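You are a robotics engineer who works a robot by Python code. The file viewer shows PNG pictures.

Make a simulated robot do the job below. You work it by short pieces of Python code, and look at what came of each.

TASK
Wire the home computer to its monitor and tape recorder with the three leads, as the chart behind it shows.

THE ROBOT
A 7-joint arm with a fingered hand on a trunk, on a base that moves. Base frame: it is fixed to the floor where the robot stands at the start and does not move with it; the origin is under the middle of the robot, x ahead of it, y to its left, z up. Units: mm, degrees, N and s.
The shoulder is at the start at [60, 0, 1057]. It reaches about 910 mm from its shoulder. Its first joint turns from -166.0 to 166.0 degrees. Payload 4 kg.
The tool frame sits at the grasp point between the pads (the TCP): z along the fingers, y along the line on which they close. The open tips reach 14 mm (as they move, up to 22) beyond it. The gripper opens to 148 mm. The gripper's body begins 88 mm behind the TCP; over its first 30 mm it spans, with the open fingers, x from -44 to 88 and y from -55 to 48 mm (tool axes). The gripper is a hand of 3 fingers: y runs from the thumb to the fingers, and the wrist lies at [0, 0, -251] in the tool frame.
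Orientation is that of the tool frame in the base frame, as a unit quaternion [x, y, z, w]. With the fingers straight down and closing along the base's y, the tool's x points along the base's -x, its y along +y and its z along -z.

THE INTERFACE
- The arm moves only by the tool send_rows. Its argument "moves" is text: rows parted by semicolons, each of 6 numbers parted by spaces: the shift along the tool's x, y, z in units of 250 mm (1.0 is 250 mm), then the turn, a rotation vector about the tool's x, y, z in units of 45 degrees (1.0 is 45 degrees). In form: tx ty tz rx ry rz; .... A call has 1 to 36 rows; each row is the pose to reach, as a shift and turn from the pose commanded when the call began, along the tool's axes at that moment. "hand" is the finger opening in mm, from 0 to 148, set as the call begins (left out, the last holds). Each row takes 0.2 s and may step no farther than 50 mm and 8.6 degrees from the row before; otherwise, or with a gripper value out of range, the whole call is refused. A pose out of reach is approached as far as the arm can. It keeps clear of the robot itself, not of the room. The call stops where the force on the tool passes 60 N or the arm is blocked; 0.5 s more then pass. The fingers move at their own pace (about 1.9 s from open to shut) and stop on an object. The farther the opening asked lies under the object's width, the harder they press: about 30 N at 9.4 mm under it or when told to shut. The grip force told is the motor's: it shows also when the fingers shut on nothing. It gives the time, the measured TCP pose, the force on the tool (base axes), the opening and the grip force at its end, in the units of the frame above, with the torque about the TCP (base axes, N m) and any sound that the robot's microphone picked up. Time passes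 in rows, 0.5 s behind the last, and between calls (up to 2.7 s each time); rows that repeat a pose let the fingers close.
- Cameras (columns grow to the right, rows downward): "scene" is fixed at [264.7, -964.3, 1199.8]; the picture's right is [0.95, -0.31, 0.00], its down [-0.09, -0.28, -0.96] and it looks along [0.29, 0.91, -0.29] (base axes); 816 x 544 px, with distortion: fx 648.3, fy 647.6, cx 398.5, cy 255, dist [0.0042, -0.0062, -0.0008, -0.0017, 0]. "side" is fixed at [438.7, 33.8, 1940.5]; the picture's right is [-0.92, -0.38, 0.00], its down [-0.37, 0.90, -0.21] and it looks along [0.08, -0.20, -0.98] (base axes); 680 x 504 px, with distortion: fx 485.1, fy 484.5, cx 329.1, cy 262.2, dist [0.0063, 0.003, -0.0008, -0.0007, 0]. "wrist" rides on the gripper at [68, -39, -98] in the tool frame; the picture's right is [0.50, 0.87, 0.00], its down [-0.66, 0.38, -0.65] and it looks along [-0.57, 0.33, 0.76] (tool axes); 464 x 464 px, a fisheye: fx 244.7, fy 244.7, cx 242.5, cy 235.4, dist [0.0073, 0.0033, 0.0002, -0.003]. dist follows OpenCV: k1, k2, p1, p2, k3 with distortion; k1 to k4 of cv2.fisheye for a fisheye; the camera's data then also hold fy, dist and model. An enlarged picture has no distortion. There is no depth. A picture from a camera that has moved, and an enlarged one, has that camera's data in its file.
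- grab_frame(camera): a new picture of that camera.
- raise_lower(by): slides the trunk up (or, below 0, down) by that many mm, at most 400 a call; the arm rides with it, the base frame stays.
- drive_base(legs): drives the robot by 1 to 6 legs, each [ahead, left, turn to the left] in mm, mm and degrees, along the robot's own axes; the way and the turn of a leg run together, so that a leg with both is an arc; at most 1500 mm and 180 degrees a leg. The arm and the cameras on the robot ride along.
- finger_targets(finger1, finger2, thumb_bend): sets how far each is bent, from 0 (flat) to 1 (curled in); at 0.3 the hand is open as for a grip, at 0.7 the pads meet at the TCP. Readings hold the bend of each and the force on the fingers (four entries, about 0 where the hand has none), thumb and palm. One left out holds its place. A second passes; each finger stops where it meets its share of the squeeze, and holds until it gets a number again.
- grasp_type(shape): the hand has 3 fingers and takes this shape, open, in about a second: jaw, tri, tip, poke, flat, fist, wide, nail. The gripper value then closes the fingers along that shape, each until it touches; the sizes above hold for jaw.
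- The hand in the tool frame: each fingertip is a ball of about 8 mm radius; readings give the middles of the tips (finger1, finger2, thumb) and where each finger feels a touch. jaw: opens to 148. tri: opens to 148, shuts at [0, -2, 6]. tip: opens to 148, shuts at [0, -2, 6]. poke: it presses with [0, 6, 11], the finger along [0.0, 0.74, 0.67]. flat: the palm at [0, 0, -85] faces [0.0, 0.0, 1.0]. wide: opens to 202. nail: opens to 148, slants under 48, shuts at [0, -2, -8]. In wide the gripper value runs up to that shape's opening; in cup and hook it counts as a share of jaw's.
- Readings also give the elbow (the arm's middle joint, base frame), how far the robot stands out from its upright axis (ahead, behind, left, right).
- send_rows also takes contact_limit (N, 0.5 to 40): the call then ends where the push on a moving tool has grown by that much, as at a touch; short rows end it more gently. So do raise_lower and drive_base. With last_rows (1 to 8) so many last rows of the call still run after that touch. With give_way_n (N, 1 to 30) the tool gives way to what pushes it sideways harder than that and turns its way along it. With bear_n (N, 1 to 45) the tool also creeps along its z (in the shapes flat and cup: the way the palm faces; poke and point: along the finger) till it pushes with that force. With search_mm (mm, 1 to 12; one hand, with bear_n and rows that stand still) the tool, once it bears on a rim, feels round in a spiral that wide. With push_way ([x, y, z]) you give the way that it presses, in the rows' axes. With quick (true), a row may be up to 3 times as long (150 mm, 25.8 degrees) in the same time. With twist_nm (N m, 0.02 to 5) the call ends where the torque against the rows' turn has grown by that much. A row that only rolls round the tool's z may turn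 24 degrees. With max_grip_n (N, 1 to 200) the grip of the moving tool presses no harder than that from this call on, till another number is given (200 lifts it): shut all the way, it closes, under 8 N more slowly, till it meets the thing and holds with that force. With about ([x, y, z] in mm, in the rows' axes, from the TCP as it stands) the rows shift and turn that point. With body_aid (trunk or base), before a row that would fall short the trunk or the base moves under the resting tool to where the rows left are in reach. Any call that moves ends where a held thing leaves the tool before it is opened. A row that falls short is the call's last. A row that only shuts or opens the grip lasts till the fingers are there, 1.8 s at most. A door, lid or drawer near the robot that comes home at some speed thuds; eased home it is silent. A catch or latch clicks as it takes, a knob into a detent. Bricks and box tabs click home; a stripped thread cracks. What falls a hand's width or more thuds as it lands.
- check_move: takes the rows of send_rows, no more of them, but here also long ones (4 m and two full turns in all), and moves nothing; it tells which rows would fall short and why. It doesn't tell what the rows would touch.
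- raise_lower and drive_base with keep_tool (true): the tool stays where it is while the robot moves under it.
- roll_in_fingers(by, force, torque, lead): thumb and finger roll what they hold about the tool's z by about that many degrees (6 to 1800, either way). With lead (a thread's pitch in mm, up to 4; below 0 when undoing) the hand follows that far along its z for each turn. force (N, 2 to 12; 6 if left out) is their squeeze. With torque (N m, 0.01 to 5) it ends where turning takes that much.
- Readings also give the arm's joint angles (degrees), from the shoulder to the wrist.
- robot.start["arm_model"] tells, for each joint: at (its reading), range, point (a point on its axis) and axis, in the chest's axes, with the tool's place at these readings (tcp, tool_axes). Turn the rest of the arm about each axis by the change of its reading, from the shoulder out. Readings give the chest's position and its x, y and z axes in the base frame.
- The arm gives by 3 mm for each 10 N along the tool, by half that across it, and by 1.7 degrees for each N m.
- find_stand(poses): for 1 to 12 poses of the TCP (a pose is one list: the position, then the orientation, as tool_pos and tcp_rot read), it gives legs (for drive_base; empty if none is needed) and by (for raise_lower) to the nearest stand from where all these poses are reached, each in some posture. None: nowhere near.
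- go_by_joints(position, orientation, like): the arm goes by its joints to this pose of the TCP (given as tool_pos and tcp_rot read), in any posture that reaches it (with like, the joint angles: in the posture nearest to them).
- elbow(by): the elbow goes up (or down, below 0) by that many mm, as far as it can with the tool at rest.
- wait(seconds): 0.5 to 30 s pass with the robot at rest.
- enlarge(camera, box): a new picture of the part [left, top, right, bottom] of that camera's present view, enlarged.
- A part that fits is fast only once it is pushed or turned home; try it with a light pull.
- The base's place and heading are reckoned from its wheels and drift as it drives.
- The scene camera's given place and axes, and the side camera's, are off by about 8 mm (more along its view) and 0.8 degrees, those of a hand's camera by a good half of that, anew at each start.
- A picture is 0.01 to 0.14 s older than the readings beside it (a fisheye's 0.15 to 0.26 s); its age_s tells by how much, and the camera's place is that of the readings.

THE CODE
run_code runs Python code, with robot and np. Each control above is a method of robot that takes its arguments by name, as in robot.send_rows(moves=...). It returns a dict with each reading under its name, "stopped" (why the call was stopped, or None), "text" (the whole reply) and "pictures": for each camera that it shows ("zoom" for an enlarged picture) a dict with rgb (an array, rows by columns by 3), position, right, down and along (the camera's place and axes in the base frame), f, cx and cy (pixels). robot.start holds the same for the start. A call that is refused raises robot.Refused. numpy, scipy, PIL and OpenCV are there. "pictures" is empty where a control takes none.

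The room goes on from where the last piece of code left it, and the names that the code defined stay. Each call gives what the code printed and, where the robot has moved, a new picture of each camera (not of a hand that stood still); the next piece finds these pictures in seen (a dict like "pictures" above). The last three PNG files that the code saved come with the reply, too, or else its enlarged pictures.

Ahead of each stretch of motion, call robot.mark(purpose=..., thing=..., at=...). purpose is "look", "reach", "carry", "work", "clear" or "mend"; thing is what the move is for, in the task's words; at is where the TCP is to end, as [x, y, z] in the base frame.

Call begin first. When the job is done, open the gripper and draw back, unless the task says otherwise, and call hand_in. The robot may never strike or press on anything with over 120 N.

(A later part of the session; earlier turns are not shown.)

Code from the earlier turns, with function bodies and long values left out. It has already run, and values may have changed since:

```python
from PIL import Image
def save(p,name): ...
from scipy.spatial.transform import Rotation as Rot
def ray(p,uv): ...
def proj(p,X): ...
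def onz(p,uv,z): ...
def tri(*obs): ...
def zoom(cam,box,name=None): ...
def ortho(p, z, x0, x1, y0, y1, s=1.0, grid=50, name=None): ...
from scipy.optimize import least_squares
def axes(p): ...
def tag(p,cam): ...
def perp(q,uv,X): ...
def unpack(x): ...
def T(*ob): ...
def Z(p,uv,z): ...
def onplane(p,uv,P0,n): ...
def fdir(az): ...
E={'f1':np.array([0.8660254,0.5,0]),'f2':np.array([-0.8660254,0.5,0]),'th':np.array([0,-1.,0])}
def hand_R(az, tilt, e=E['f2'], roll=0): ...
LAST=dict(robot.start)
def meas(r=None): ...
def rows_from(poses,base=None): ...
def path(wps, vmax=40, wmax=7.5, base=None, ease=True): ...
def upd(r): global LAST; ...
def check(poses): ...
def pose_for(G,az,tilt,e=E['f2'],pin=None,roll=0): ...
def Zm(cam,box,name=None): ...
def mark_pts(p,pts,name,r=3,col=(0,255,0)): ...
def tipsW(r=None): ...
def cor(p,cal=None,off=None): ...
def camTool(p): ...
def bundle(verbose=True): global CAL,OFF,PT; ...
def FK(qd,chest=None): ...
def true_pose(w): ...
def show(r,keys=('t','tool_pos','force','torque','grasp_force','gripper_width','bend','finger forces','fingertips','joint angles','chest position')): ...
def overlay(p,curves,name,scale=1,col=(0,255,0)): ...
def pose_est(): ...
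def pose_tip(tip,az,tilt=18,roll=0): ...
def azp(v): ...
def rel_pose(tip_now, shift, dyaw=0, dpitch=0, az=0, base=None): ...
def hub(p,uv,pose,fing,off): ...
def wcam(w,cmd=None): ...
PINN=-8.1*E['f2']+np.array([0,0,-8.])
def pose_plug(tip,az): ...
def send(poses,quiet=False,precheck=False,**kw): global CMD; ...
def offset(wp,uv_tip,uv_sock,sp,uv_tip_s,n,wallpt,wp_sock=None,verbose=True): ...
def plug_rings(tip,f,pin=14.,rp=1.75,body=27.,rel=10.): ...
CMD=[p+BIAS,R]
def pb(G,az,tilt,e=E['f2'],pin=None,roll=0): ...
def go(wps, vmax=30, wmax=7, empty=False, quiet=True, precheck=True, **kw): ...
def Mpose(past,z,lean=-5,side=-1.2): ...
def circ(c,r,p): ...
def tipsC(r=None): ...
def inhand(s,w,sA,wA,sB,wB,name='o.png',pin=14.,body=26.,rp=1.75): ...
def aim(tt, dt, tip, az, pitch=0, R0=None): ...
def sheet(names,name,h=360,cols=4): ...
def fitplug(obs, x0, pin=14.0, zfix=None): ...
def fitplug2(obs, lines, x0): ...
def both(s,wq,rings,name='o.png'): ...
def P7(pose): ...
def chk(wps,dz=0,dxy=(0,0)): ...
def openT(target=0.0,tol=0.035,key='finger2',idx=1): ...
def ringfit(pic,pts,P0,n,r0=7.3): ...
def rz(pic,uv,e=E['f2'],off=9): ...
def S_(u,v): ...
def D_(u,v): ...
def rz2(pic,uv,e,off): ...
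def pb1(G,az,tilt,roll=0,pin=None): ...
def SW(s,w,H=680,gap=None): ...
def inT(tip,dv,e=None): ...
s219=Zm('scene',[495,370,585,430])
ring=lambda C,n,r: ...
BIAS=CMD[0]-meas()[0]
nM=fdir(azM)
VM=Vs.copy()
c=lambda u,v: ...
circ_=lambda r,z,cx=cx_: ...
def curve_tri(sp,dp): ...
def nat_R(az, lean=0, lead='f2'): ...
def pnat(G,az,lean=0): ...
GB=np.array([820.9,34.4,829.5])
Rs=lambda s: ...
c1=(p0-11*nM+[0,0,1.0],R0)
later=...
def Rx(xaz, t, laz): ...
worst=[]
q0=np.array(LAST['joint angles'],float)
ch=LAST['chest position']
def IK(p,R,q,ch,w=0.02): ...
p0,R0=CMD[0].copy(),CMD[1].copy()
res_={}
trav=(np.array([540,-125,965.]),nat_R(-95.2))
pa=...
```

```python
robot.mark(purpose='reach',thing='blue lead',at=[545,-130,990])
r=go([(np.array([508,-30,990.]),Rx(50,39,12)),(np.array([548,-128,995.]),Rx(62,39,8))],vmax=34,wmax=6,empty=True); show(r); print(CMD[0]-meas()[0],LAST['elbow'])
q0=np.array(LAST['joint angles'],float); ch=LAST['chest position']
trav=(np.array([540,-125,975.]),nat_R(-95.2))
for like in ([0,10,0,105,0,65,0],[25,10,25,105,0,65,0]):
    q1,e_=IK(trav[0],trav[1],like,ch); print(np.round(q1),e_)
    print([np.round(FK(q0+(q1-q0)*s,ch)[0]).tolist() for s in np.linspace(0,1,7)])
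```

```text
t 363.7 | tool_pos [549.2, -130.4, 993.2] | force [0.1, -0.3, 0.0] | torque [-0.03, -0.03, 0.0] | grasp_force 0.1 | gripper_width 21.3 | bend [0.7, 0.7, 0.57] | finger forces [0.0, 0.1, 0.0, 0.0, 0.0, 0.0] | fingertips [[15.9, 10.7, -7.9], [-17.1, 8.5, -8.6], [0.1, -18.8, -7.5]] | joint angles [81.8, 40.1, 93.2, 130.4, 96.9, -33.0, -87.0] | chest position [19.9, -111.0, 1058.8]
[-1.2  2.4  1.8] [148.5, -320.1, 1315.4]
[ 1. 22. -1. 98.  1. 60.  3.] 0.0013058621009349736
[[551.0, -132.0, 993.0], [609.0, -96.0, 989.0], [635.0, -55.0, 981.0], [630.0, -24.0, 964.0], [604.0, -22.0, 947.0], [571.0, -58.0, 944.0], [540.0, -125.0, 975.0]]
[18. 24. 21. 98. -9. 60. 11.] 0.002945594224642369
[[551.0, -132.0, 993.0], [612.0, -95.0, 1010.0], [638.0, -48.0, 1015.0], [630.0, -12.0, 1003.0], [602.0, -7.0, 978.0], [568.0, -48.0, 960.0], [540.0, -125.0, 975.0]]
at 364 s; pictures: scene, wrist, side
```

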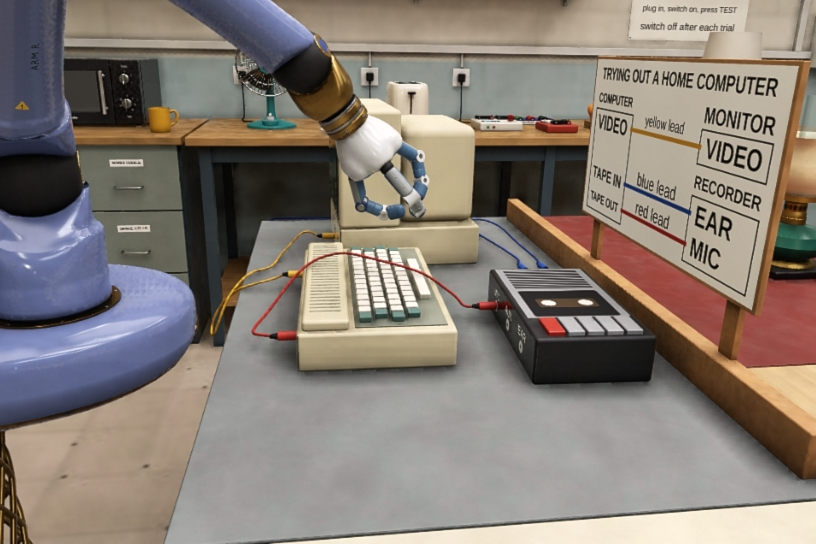

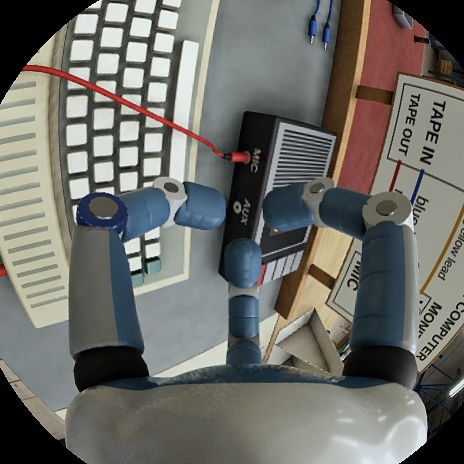

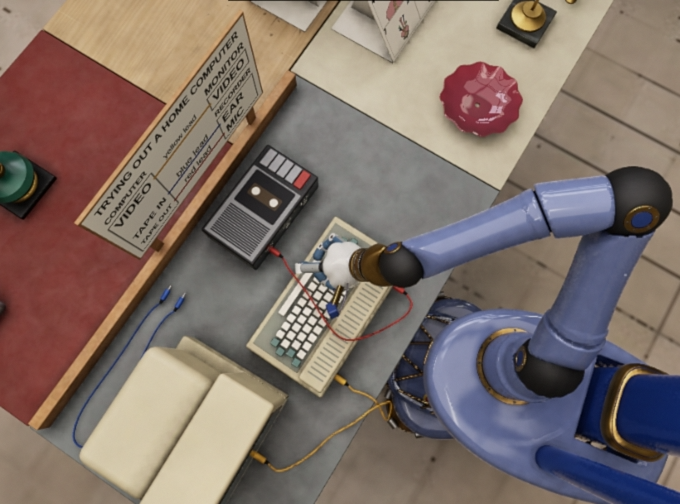

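```python
robot.mark(purpose='reach',thing='blue lead',at=[540,-145,1065])
r=upd(robot.raise_lower(by=95)); show(r)
ch=LAST['chest position']; q0=np.array(LAST['joint angles'],float)
trav=(np.array([540,-145,1065.]),nat_R(-95.2)); q1,e_=IK(trav[0],trav[1],[8,20,6,100,0,60,3],ch); print(np.round(q1),[np.round(FK(q0+(q1-q0)*s,ch)[0]).tolist() for s in np.linspace(0,1,7)])
P_=P7(trav)
r=upd(robot.go_by_joints(position=[float(v) for v in P_[:3]],orientation=[float(v) for v in P_[3:]],like=[float(round(v,1)) for v in q1])); show(r); print(LAST['elbow'],LAST['trunk travel left (down, up)'])
s233=Zm('scene',[0,150,420,430]); sheet(['s233'],'a.png',h=600,cols=1)
```

```text
t 365.3 | tool_pos [550.3, -130.5, 1088.0] | force [-0.1, 0.0, 0.1] | torque [0.03, -0.01, 0.02] | grasp_force 0.0 | gripper_width 21.3 | bend [0.7, 0.7, 0.57] | finger forces [0.0, 0.0, 0.1, 0.1, 0.0, 0.0] | fingertips [[15.9, 10.7, -7.9], [-17.1, 8.5, -8.6], [0.1, -18.8, -7.5]] | joint angles [81.9, 40.3, 93.7, 130.1, 97.3, -33.5, -87.4] | chest position [19.4, -111.6, 1152.0]
[ 8. 23.  5. 98. -2. 60.  3.] [[551.0, -133.0, 1089.0], [611.0, -100.0, 1091.0], [638.0, -61.0, 1085.0], [634.0, -32.0, 1069.0], [608.0, -32.0, 1048.0], [573.0, -72.0, 1039.0], [540.0, -145.0, 1065.0]]
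t 367.9 | tool_pos [539.5, -145.8, 1065.5] | force [1.3, -0.8, 0.4] | torque [0.02, -0.01, -0.04] | grasp_force 0.1 | gripper_width 21.5 | bend [0.7, 0.7, 0.57] | finger forces [0.0, 0.1, 0.0, 0.0, 0.0, 0.0] | fingertips [[15.9, 10.7, -7.9], [-17.1, 8.5, -8.6], [0.1, -18.8, -7.5]] | joint angles [9.0, 23.0, 5.8, 97.8, -2.8, 59.3, 3.3] | chest position [19.7, -111.4, 1154.4]
[243.1, -134.0, 1447.5] [-589.0, 1.0]
at 368 s; pictures: scene, wrist, side, a.png
```

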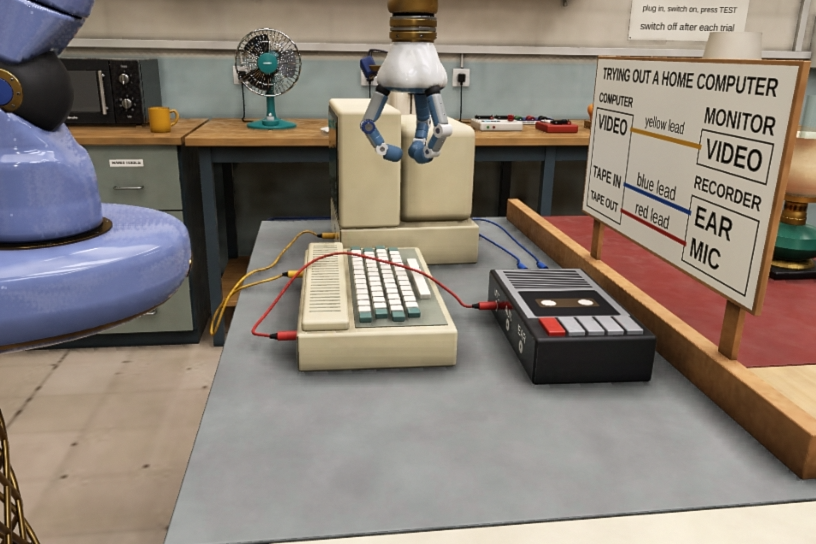

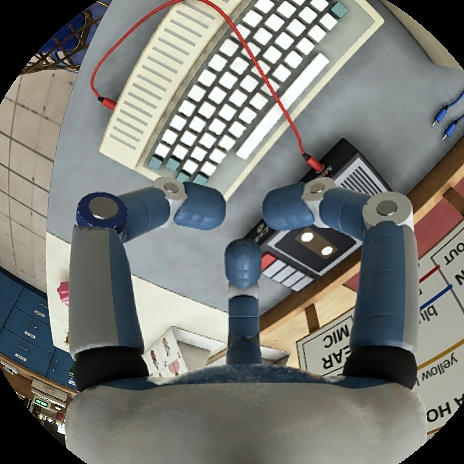

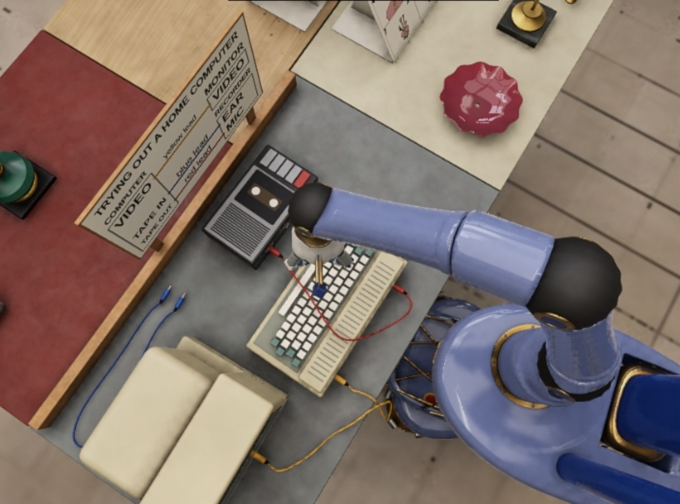

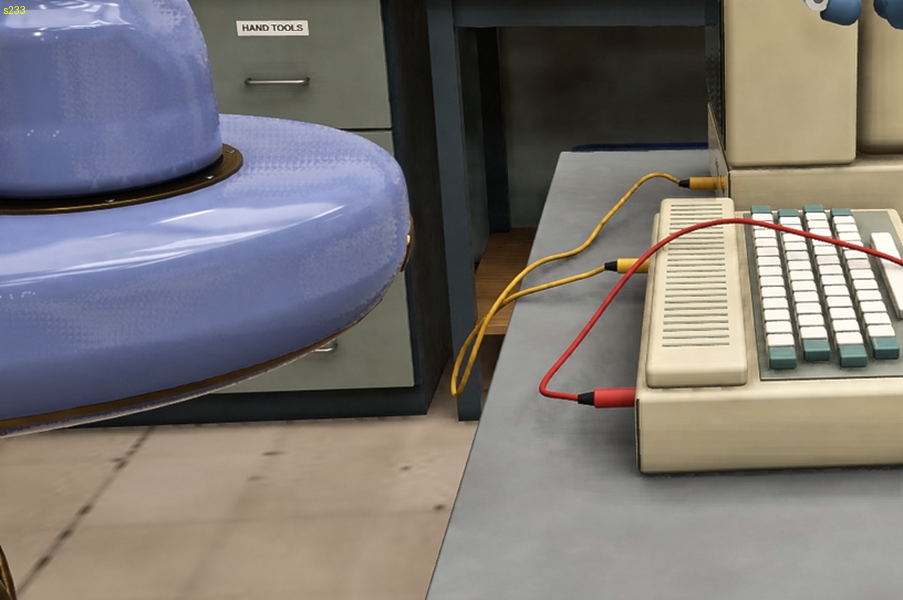

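```python
robot.mark(purpose='reach',thing='blue lead',at=[698,-66,1065])
r=upd(robot.drive_base(legs=[[158,79,0]])); show(r); print(LAST['robot x, y, heading'],LAST['stopped'])
s234=Zm('scene',[100,150,520,430]); sheet(['s234'],'a.png',h=600,cols=1)
```

```text
t 369.9 | tool_pos [697.3, -60.9, 1064.3] | force [0.9, -0.1, 0.6] | torque [0.0, 0.04, 0.0] | grasp_force 0.0 | gripper_width 21.5 | bend [0.7, 0.7, 0.57] | finger forces [0.0, 0.0, 0.0, 0.1, 0.0, 0.0] | fingertips [[15.9, 10.7, -7.9], [-17.1, 8.5, -8.6], [0.1, -18.8, -7.5]] | joint angles [8.9, 23.2, 5.9, 97.7, -2.9, 59.2, 3.5] | chest position [176.4, -32.1, 1154.8]
[176.1, -31.5, 0.3] None
at 370 s; pictures: scene, wrist, side, a.png
```

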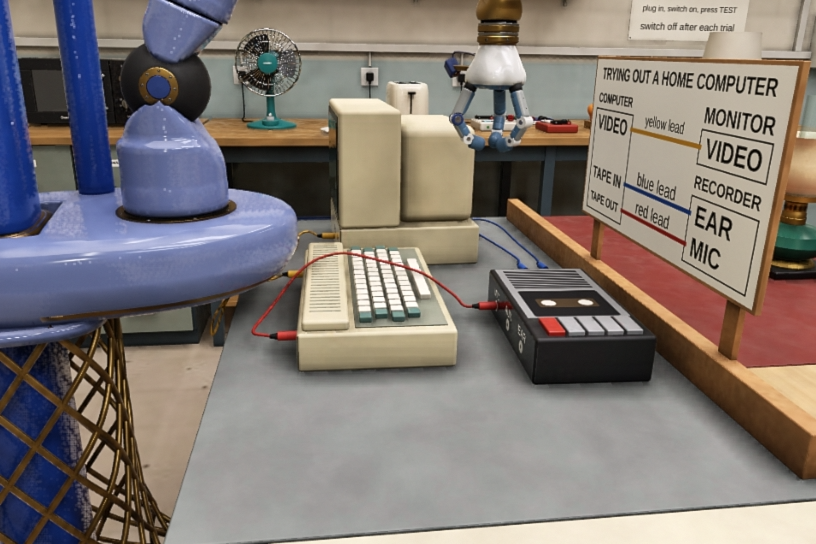

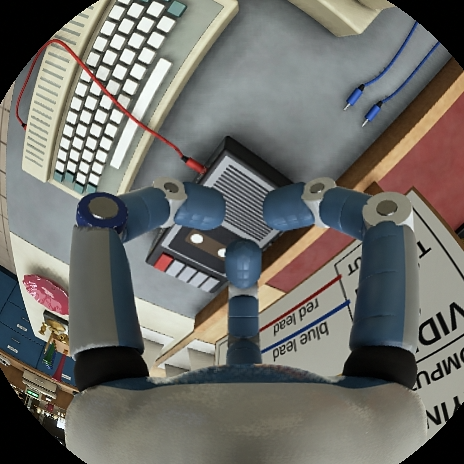

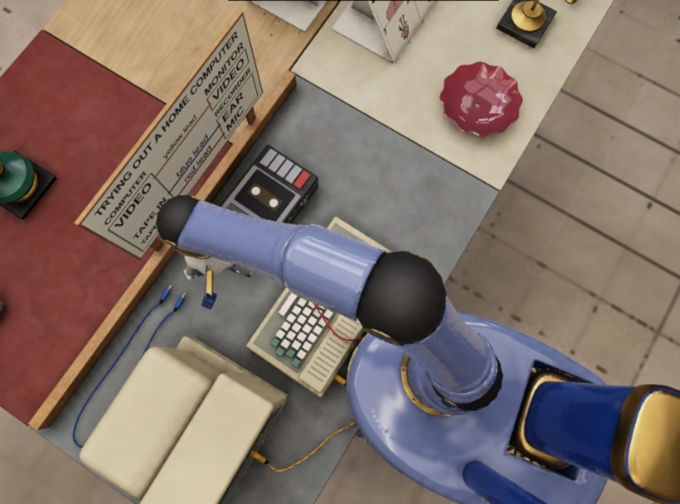

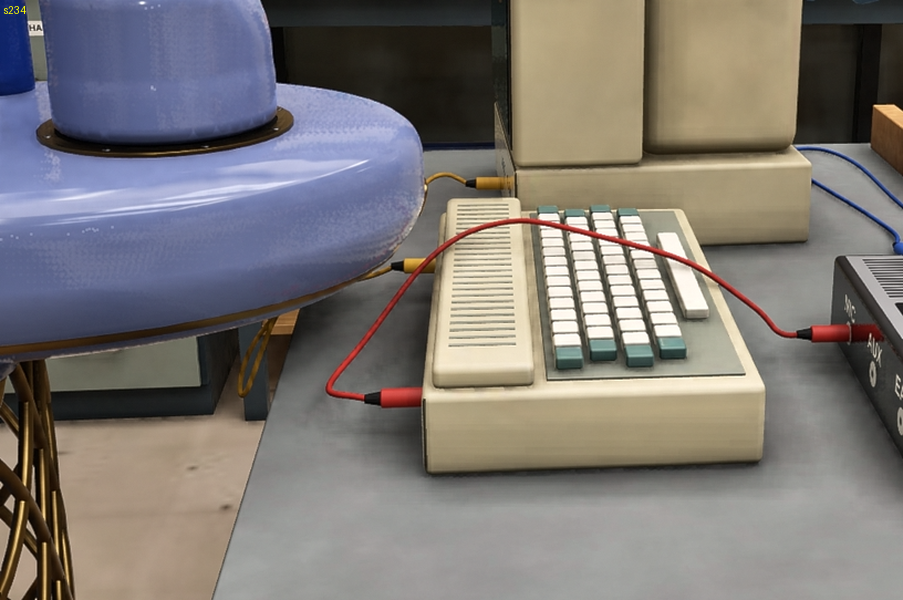

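```python
w235=Zm('wrist',[325,65,405,145]); w236=Zm('wrist',[170,115,250,195]); sheet(['w235','w236'],'a.png',h=680,cols=2)
im=Image.new('RGB',(1360,680)); 
im.paste(overlay(w235,[[[857,3.4,826]],[[818.2,7.1,826]],[[861.2,52.3,826]],[[822.8,56.1,826]]],None,scale=680/w235['rgb'].shape[0]),(0,0))
im.paste(overlay(w236,[[[691.3,-108,880]],[[674.7,-158.5,841.2]]],None,scale=680/w235['rgb'].shape[0]),(680,0)); im.save('a.png')
```

```text
at 370 s; pictures: a.png
```

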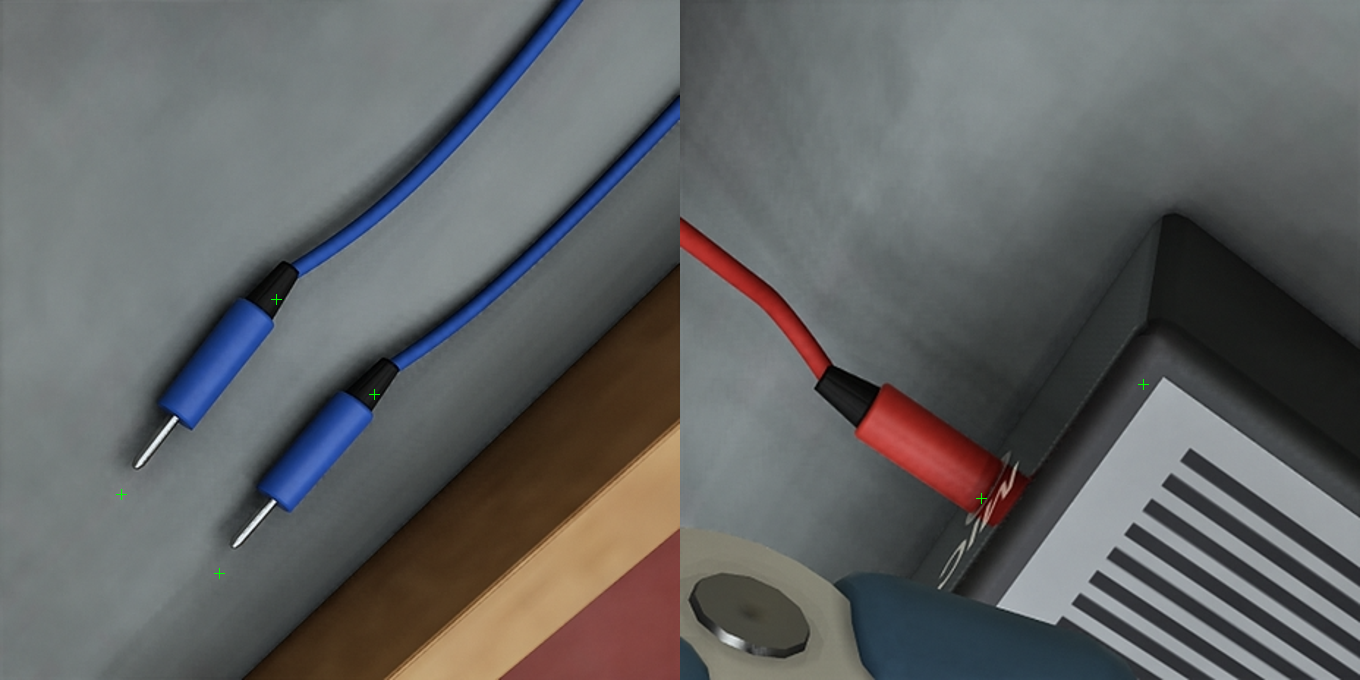

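```python
kk=w235['rgb'].shape[0]/680
for nm,p,ref in [('Btip',(135,468),(818.2,7.1)),('Atip',(233,547),(857,3.4)),('Brel',(291,268),(822.8,56.1)),('Arel',(392,364),(861.2,52.3))]:
    print(nm,Z(w235,(p[0]*kk,p[1]*kk),825)[:2]-ref)
BIAS=np.array([0,1.5,2.0]); p,R=meas(); CMD=[p+BIAS,R]
DR=np.array([-1.0,7.5,0])
def pn(G,az,lean=0): p,R=pnat(G,az,lean); return p+BIAS,R
pre=pn(GB+DR+[0,0,42],-95.2)
robot.mark(purpose='reach',thing='blue plug, first end',at=[round(v) for v in pre[0]-BIAS])
r=go([pn(GB+DR+[-12,-42,125],-95.2),pre],vmax=34,empty=True); show(r); print(CMD[0]-meas()[0],LAST['elbow'])
s237=Zm('scene',[470,190,590,270]); w237=Zm('wrist',[170,110,330,270]); sheet(['s237','w237'],'a.png',h=680,cols=2)
```

```text
Btip [-0.7  6.3]
Atip [-1.   6.7]
Brel [-1.   6.2]
Arel [-0.8  6.7]
t 372.4 | tool_pos [823.2, 39.2, 864.0] | force [-0.1, 0.4, 0.1] | torque [-0.02, 0.01, 0.0] | grasp_force 0.1 | gripper_width 21.5 | bend [0.7, 0.7, 0.57] | finger forces [0.0, 0.0, 0.0, 0.0, 0.1, 0.0] | fingertips [[15.9, 10.7, -7.9], [-17.1, 8.5, -8.6], [0.1, -18.8, -7.5]] | joint angles [-3.9, 61.6, 4.5, 66.0, -5.2, 52.6, 14.7] | chest position [176.4, -31.6, 1153.9]
[0.88 3.82 1.5 ] [547.6, -0.9, 1281.9]
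at 372 s; pictures: scene, wrist, side, a.png
```

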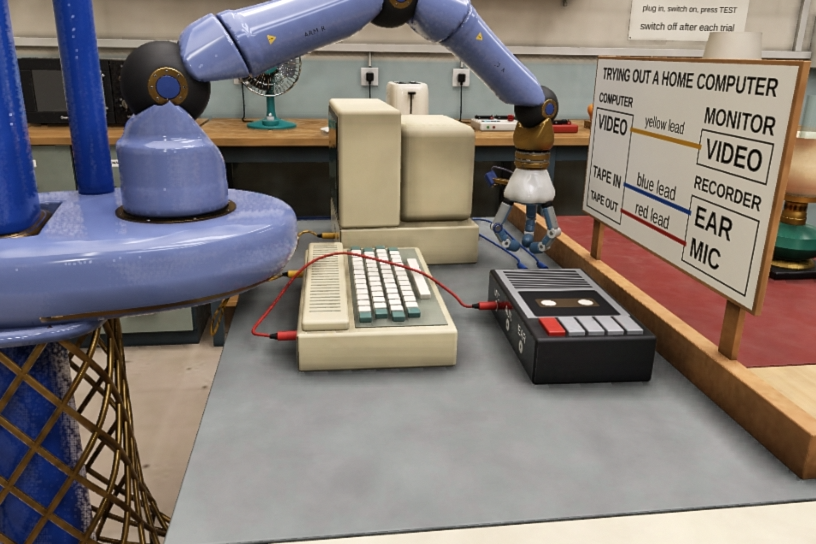

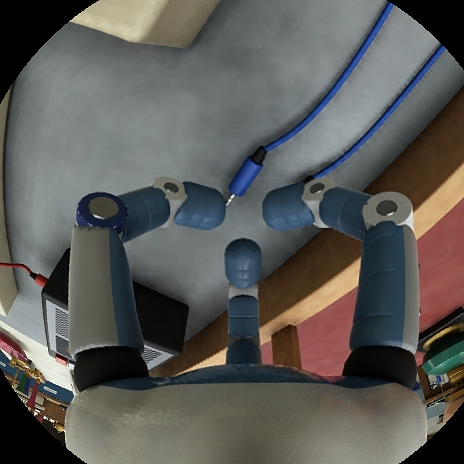

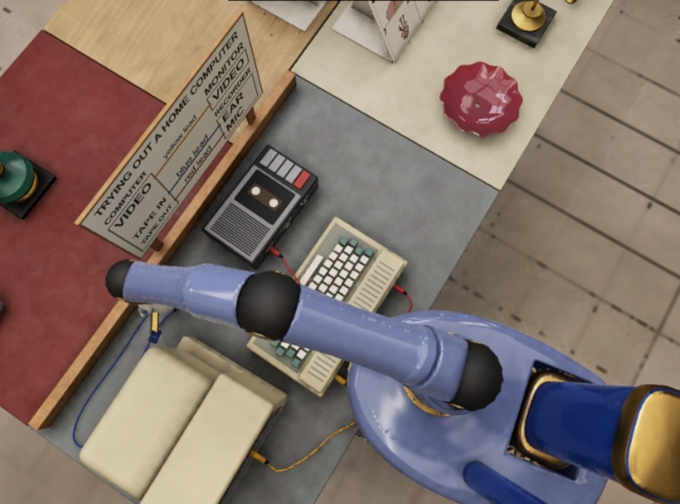

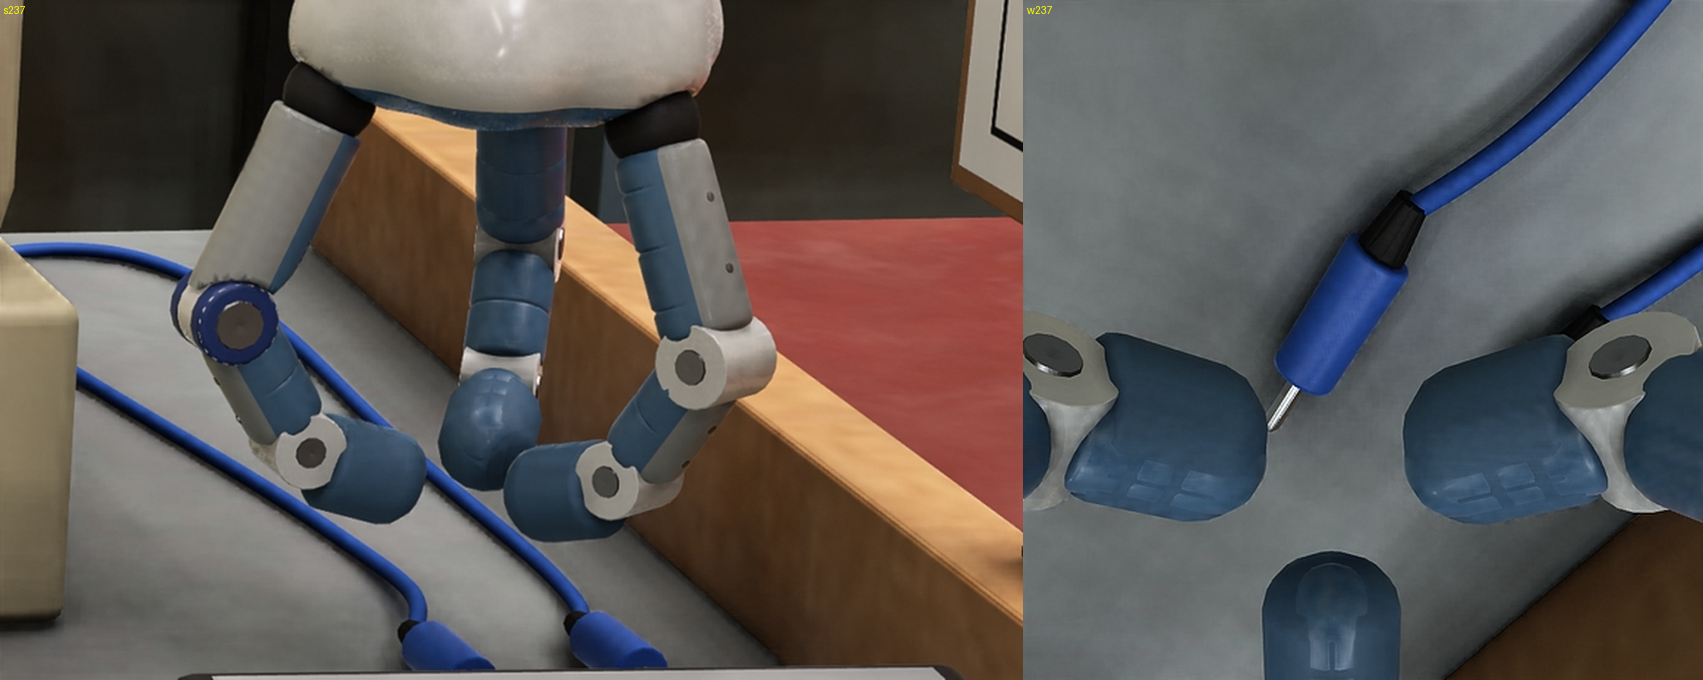

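```python
a,b=SW(s237,w237)
for z in (823,825,827): print(z,Z(*b(1268,431),z),Z(*b(1342,312),z),Z(*b(1413,201),z))
print('two wrist views',T(b(1268,431),(w235,(135*kk,468*kk))),T(b(1413,201),(w235,(291*kk,268*kk))))
if 'cor0' not in globals(): cor0=cor
FIX=np.array([-1.0,6.3,0.0])
def cor(p,cal=None,off=None):
    q=cor0(p,cal,off)
    if p['cam']!='wrist': q['position']=q['position']+FIX
    return q
print(T(a(411,631),b(1413,201)))
print('mon corner',Z(*(seen['wrist']|{'cam':'wrist'},(186,47)),899), Z(*(seen['wrist']|{'cam':'wrist'},(186,47)),820))
```

```text
823 [819.7  18.7 823. ] [821.8  45.8 823. ] [823.6  67.  823. ]
825 [819.3  20.  825. ] [821.3  46.7 825. ] [823.1  67.6 825. ]
827 [818.9  21.3 827. ] [820.9  47.6 827. ] [822.7  68.2 827. ]
two wrist views (array([821.5,  13.7, 815.6]), array([0.3, 0.3])) (array([826.1,  64.2, 814.7]), array([0.5, 0.5]))
(array([824.6,  66.3, 822. ]), array([0.8, 0.8]))
mon corner [776.7 106.7 899. ] [758.9 104.1 820. ]
at 372 s; pictures: none, as the robot has not moved
```

```python
p,R=meas()
def hubs(pic,rt=18.8):
    p,R=pic['tool']; out=[]
    for key in ('th','f2','f1'):
        e=E[key]; l=np.cross([0,0,1.],e)
        for r_,z_ in ((rt+20.6,-11.8),(57.8+0.62*(rt-18.8),-40.2)):
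            for sg in (1,-1): out.append([p+R@(r_*e+sg*9.3*l+[0,0,z_])])
    return out
im=overlay(s237,hubs(s237),None,scale=680/s237['rgb'].shape[0]); im.save('a.png')
Hs=np.array([h[0] for h in hubs(s237)]); uvs=(proj(cor(s237),Hs)+.5)*680/s237['rgb'].shape[0]-.5; print(np.round(uvs))
FIX0=FIX.copy(); FIX=np.zeros(3)
im=overlay(s219,hubs(s219,18.9),None,scale=680/s219['rgb'].shape[0]); im.save('b.png'); FIX=FIX0
```

```text
[[289. 428.]
 [322. 452.]
 [216. 302.]
 [248. 325.]
 [608. 481.]
 [661. 465.]
 [695. 368.]
 [748. 352.]
 [545. 388.]
 [459. 380.]
 [564. 243.]
 [479. 235.]]
at 372 s; pictures: a.png, b.png
```

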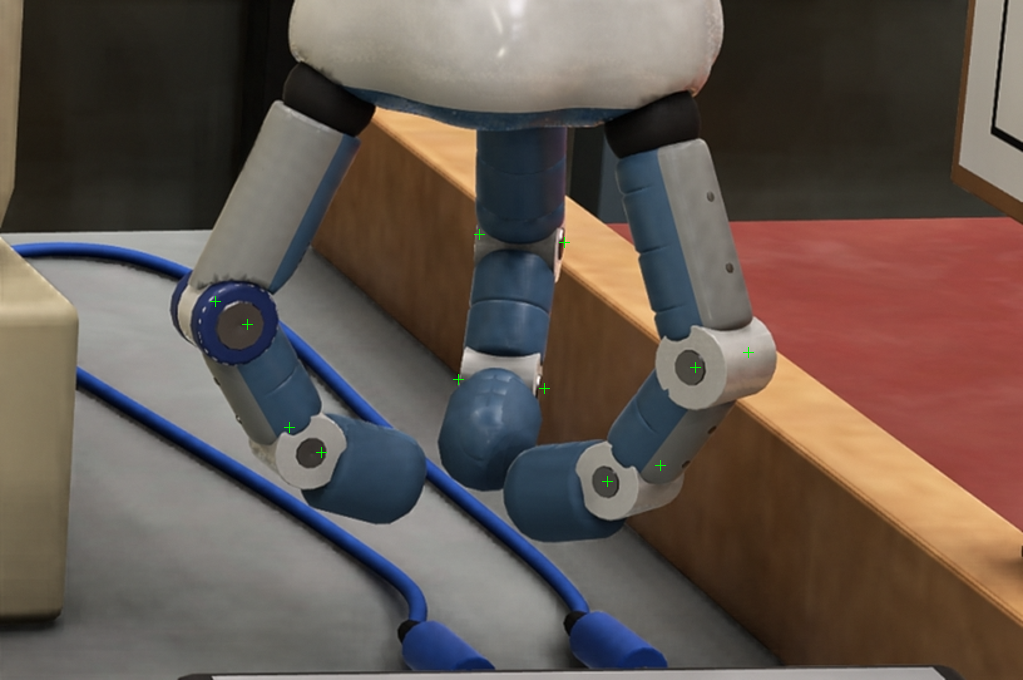

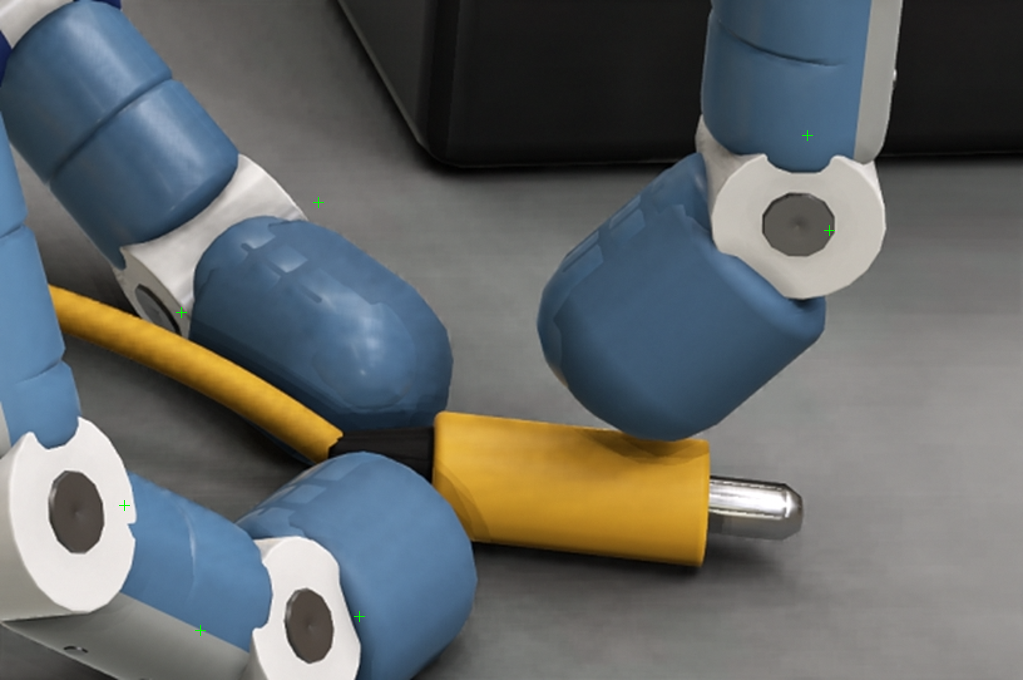

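View /workdir/runs/start0/a.png

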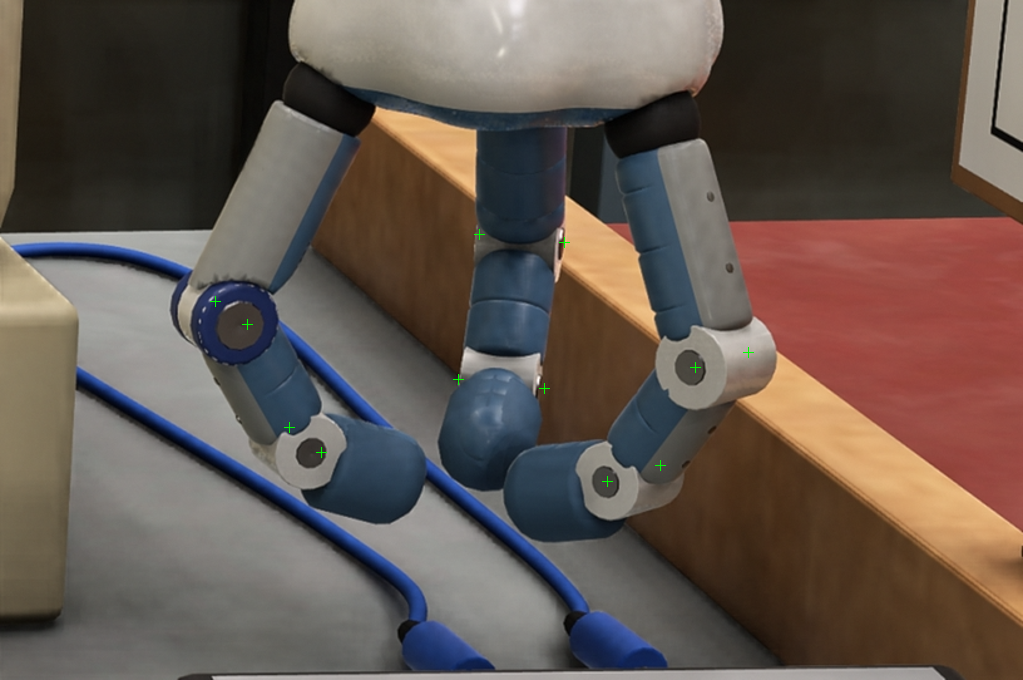

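```python
FIX=np.array([0.6,10.2,-1.2]); BIAS=np.array([0.9,3.6,1.8])
G=np.array([821.9,45.6,834.])
robot.mark(purpose='reach',thing='blue plug, first end',at=[826,45,819])
r=go([pn(G+[0,0,12],-94.8),pn(G,-94.8)],vmax=12,empty=True)
r=send([pn(G-[0,0,z],-94.8) for z in np.arange(1.6,13,1.6)],contact_limit=2.5); print(tipsW())
w238=Zm('wrist',[180,160,310,290]); s238=Zm('scene',[480,220,570,280]); sheet(['s238','w238'],'a.png',h=680,cols=2)
```

```text
t 375.5 | tool_pos [825.9, 46.7, 820.3] | force [0.1, -0.2, 0.4] | torque [0.0, 0.03, 0.03] | grasp_force 0.2 | gripper_width 21.7 | bend [0.7, 0.7, 0.57] | finger forces [0.0, 0.5, 0.1, 0.1, 0.7, 0.0] | fingertips [[15.9, 10.7, -7.9], [-15.9, 8.8, -8.3], [0.1, -18.8, -7.5]] | joint angles [-4.8, 67.4, 4.2, 62.8, -5.2, 50.0, 15.3] | chest position [176.3, -31.7, 1153.9]
    touch: [-, [-16.4, 9.1, -0.8], [0.0, -19.1, -0.4]]
    stopped in row 6: the force on the tool changed by as much as was asked; the commanded pose now lies on the row's line, as far along as the tool got
   meas-cmd [-1.09 -2.15 -1.8 ] [-0.08 -0.08 -0.14]
[[837.92  61.63 828.19]
 [833.29  30.11 828.63]
 [807.17  48.43 827.77]]
at 376 s; pictures: scene, wrist, side, a.png
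```

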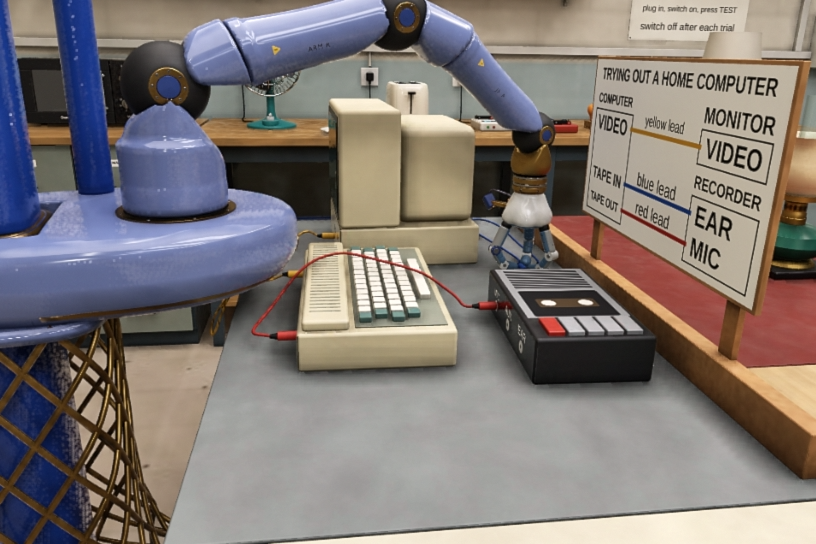

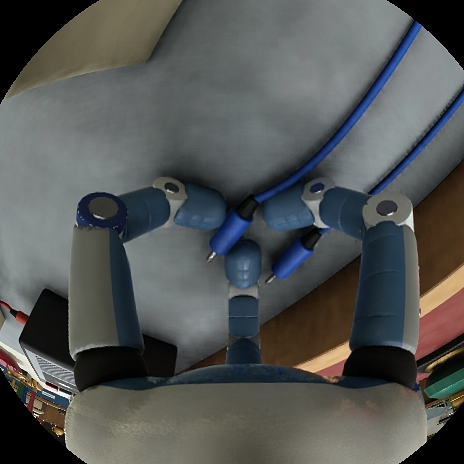

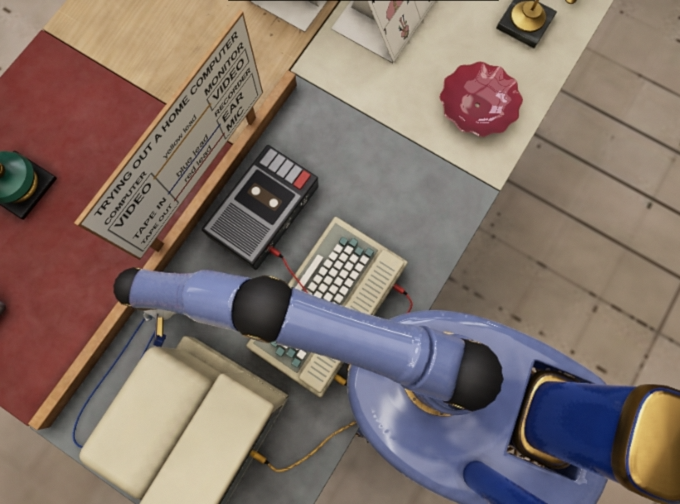

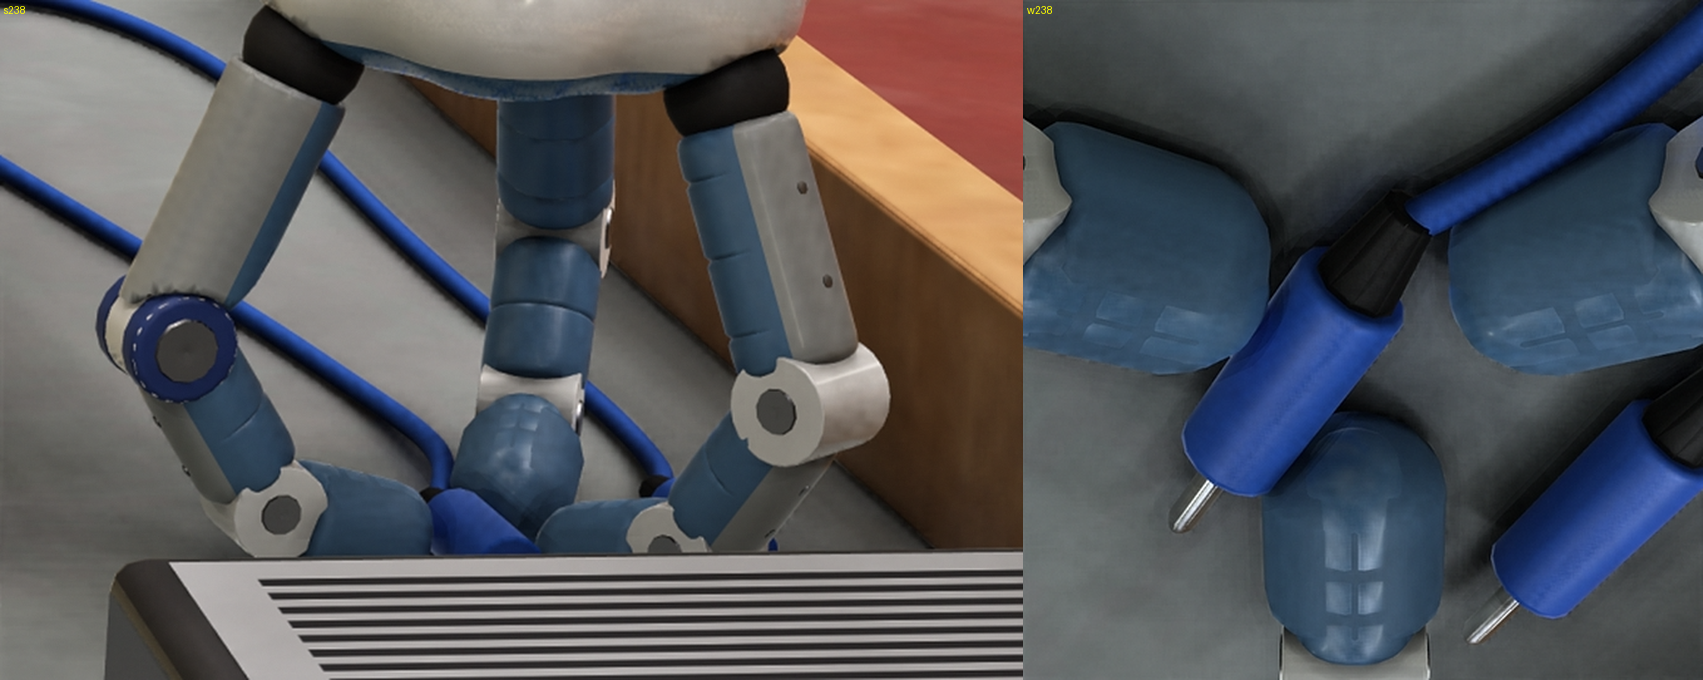

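```python
a,b=SW(s238,w238); p,R=meas()
for nm,uv_ in [('tip',(1177,529)),('face',(1228,452)),('rear',(1360,290)),('rel',(1412,213))]:
    X=Z(*b(*uv_),826.2); print(nm,X,np.round(R.T@(X-p),1))
```

```text
tip [817.5  18.1 826.2] [-29.2  -5.9  -5.9]
face [818.4  31.5 826.2] [-15.8  -6.2  -5.9]
rear [822.   56.2 826.2] [ 9.1 -4.7 -5.9]
rel [822.6  65.7 826.2] [18.6 -4.9 -5.9]
at 376 s; pictures: none, as the robot has not moved
```

```python
p0,R0=CMD[0].copy(),CMD[1].copy(); q=p0+R0@np.array([-3.0,-1.0,0])
r=send([(p0+[0,0,1.0],R0),(q+[0,0,1.0],R0),(q-[0,0,0.8],R0)],quiet=True)
r=send([tuple(CMD)]*4,hand=0,max_grip_n=8,bear_n=3)
w239=Zm('wrist',[180,160,310,290]); sheet(['w239'],'a.png',h=600,cols=1)
```

```text
t 378.1 | tool_pos [827.1, 42.7, 817.8] | force [0.1, -0.9, 1.6] | torque [-0.04, 0.05, -0.02] | grasp_force 8.2 | gripper_width 15.3 | bend [0.72, 0.73, 0.59] | finger forces [4.6, 3.1, 0.1, 0.0, 8.0, 0.0] | fingertips [[11.4, 6.6, -9.4], [-11.2, 6.3, -10.6], [-0.1, -14.6, -8.9]] | joint angles [-4.5, 67.3, 4.2, 63.1, -5.2, 49.8, 15.0] | chest position [176.2, -31.7, 1153.9]
    mean force: [-0.29, -0.05, 2.35]
    touch: [[9.5, 2.2, -8.6], [-10.2, 1.6, -8.2], [-1.2, -10.9, -7.1]]
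   meas-cmd [-0.9 -3.6 -1.8] [0. 0. 0.]
at 378 s; pictures: scene, wrist, side, a.png
```

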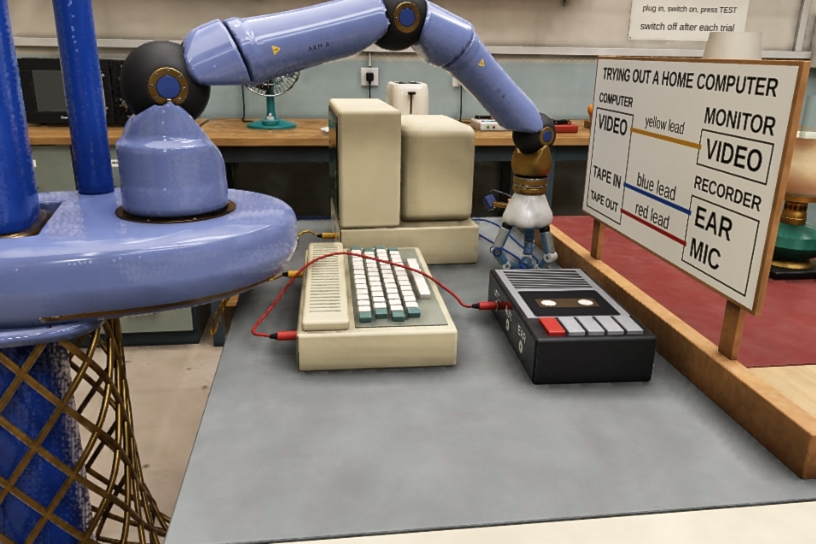

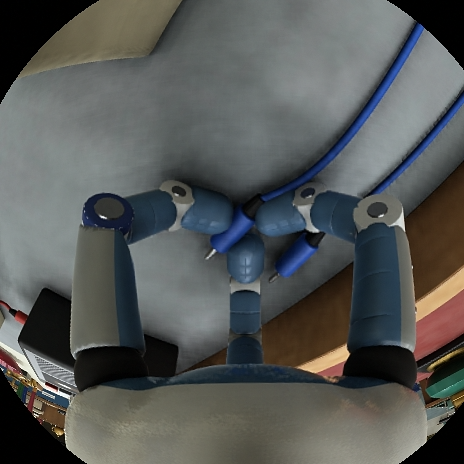

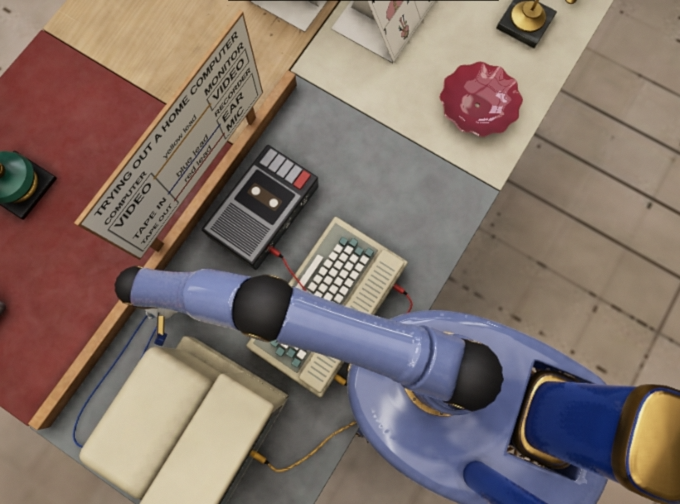

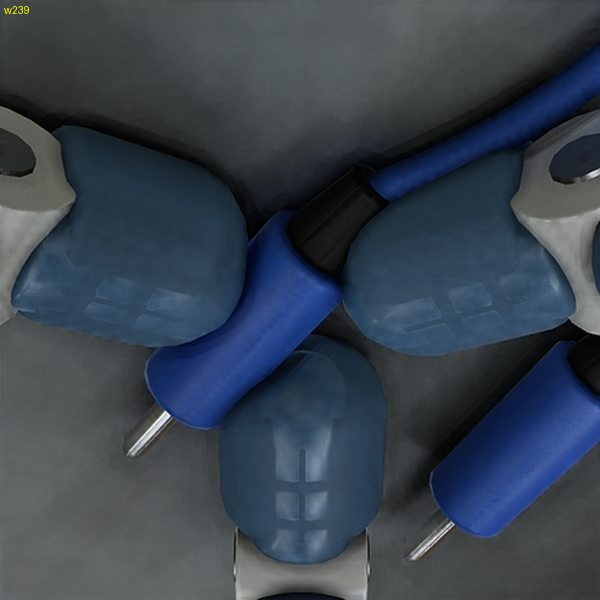

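```python
BIAS=np.array([0.9,3.0,1.8]); Gs=np.array([745,-33,829.])
robot.mark(purpose='carry',thing='blue plug, first end',at=[round(v) for v in pnat(Gs,-35)[0]])
p0,R0=CMD[0].copy(),CMD[1].copy()
r=go([(p0+[0,0,12],R0),pn((800,0,850),-75),pn(Gs+[0,0,12],-36),pn(Gs+[0,0,3],-35)],vmax=22,wmax=7)
r=send([pn(Gs-[0,0,z],-35) for z in (-1.5,0,1.3,2.6,3.9,5.2)],contact_limit=1.5); print(tipsW())
p0,R0=CMD[0].copy(),CMD[1].copy()
r=send([(p0+[0,0,0.6],R0),(p0+[0,0,1.2],R0),(p0+[0,0,4],R0)]+path([pb(Gs-7*fdir(-45)+[0,0,18],-48,22,pin=PINN)],vmax=8,wmax=6,base=(p0+[0,0,4],R0),ease=False)[:0]+[(p0+[0,0,10],R0),(p0+[0,0,16],R0)],hand=24); print(CMD[0]-meas()[0])
w240=Zm('wrist',[170,130,330,290]); s240=Zm('scene',[440,220,560,300]); sheet(['s240','w240'],'a.png',h=680,cols=2)
```

```text
t 382.5 | tool_pos [745.2, -28.8, 819.5] | force [-0.7, -0.9, 1.2] | torque [-0.02, 0.0, -0.03] | grasp_force 6.3 | gripper_width 13.6 | bend [0.73, 0.73, 0.59] | finger forces [4.4, 3.2, 0.1, 0.0, 6.8, 0.0] | fingertips [[11.6, 7.9, -9.7], [-8.9, 6.7, -10.5], [0.0, -14.7, -7.7]] | joint angles [11.7, 56.5, 15.9, 90.4, -22.5, 36.3, -38.8] | chest position [176.2, -31.7, 1153.9]
    touch: [[9.0, 3.2, -6.8], [-8.1, 1.5, -5.8], [-0.6, -10.4, -6.5]]
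    stopped in row 5: the force on the tool changed by as much as was asked; the commanded pose now lies on the row's line, as far along as the tool got
   meas-cmd [-3.11 -2.24 -1.8 ] [ 0.11 -0.03  0.2 ]
[[740.18 -15.71 829.22]
 [756.33 -28.4  830.01]
 [736.81 -40.89 827.17]]
t 384.5 | tool_pos [746.1, -29.1, 834.8] | force [-0.8, 0.0, 0.5] | torque [0.01, 0.02, -0.02] | grasp_force 0.0 | gripper_width 24.1 | bend [0.69, 0.69, 0.56] | finger forces [0.0, 0.1, 0.0, 0.1, 0.0, 0.0] | fingertips [[17.0, 9.4, -8.5], [-17.1, 9.8, -8.8], [1.0, -19.7, -7.7]] | joint angles [12.1, 54.7, 16.5, 90.9, -22.0, 37.7, -39.2] | chest position [176.3, -31.7, 1153.9]
   meas-cmd [-2.21 -2.54 -2.5 ] [ 0.11 -0.03  0.2 ]
[2.21 2.54 2.5 ]
at 385 s; pictures: scene, wrist, side, a.png
```

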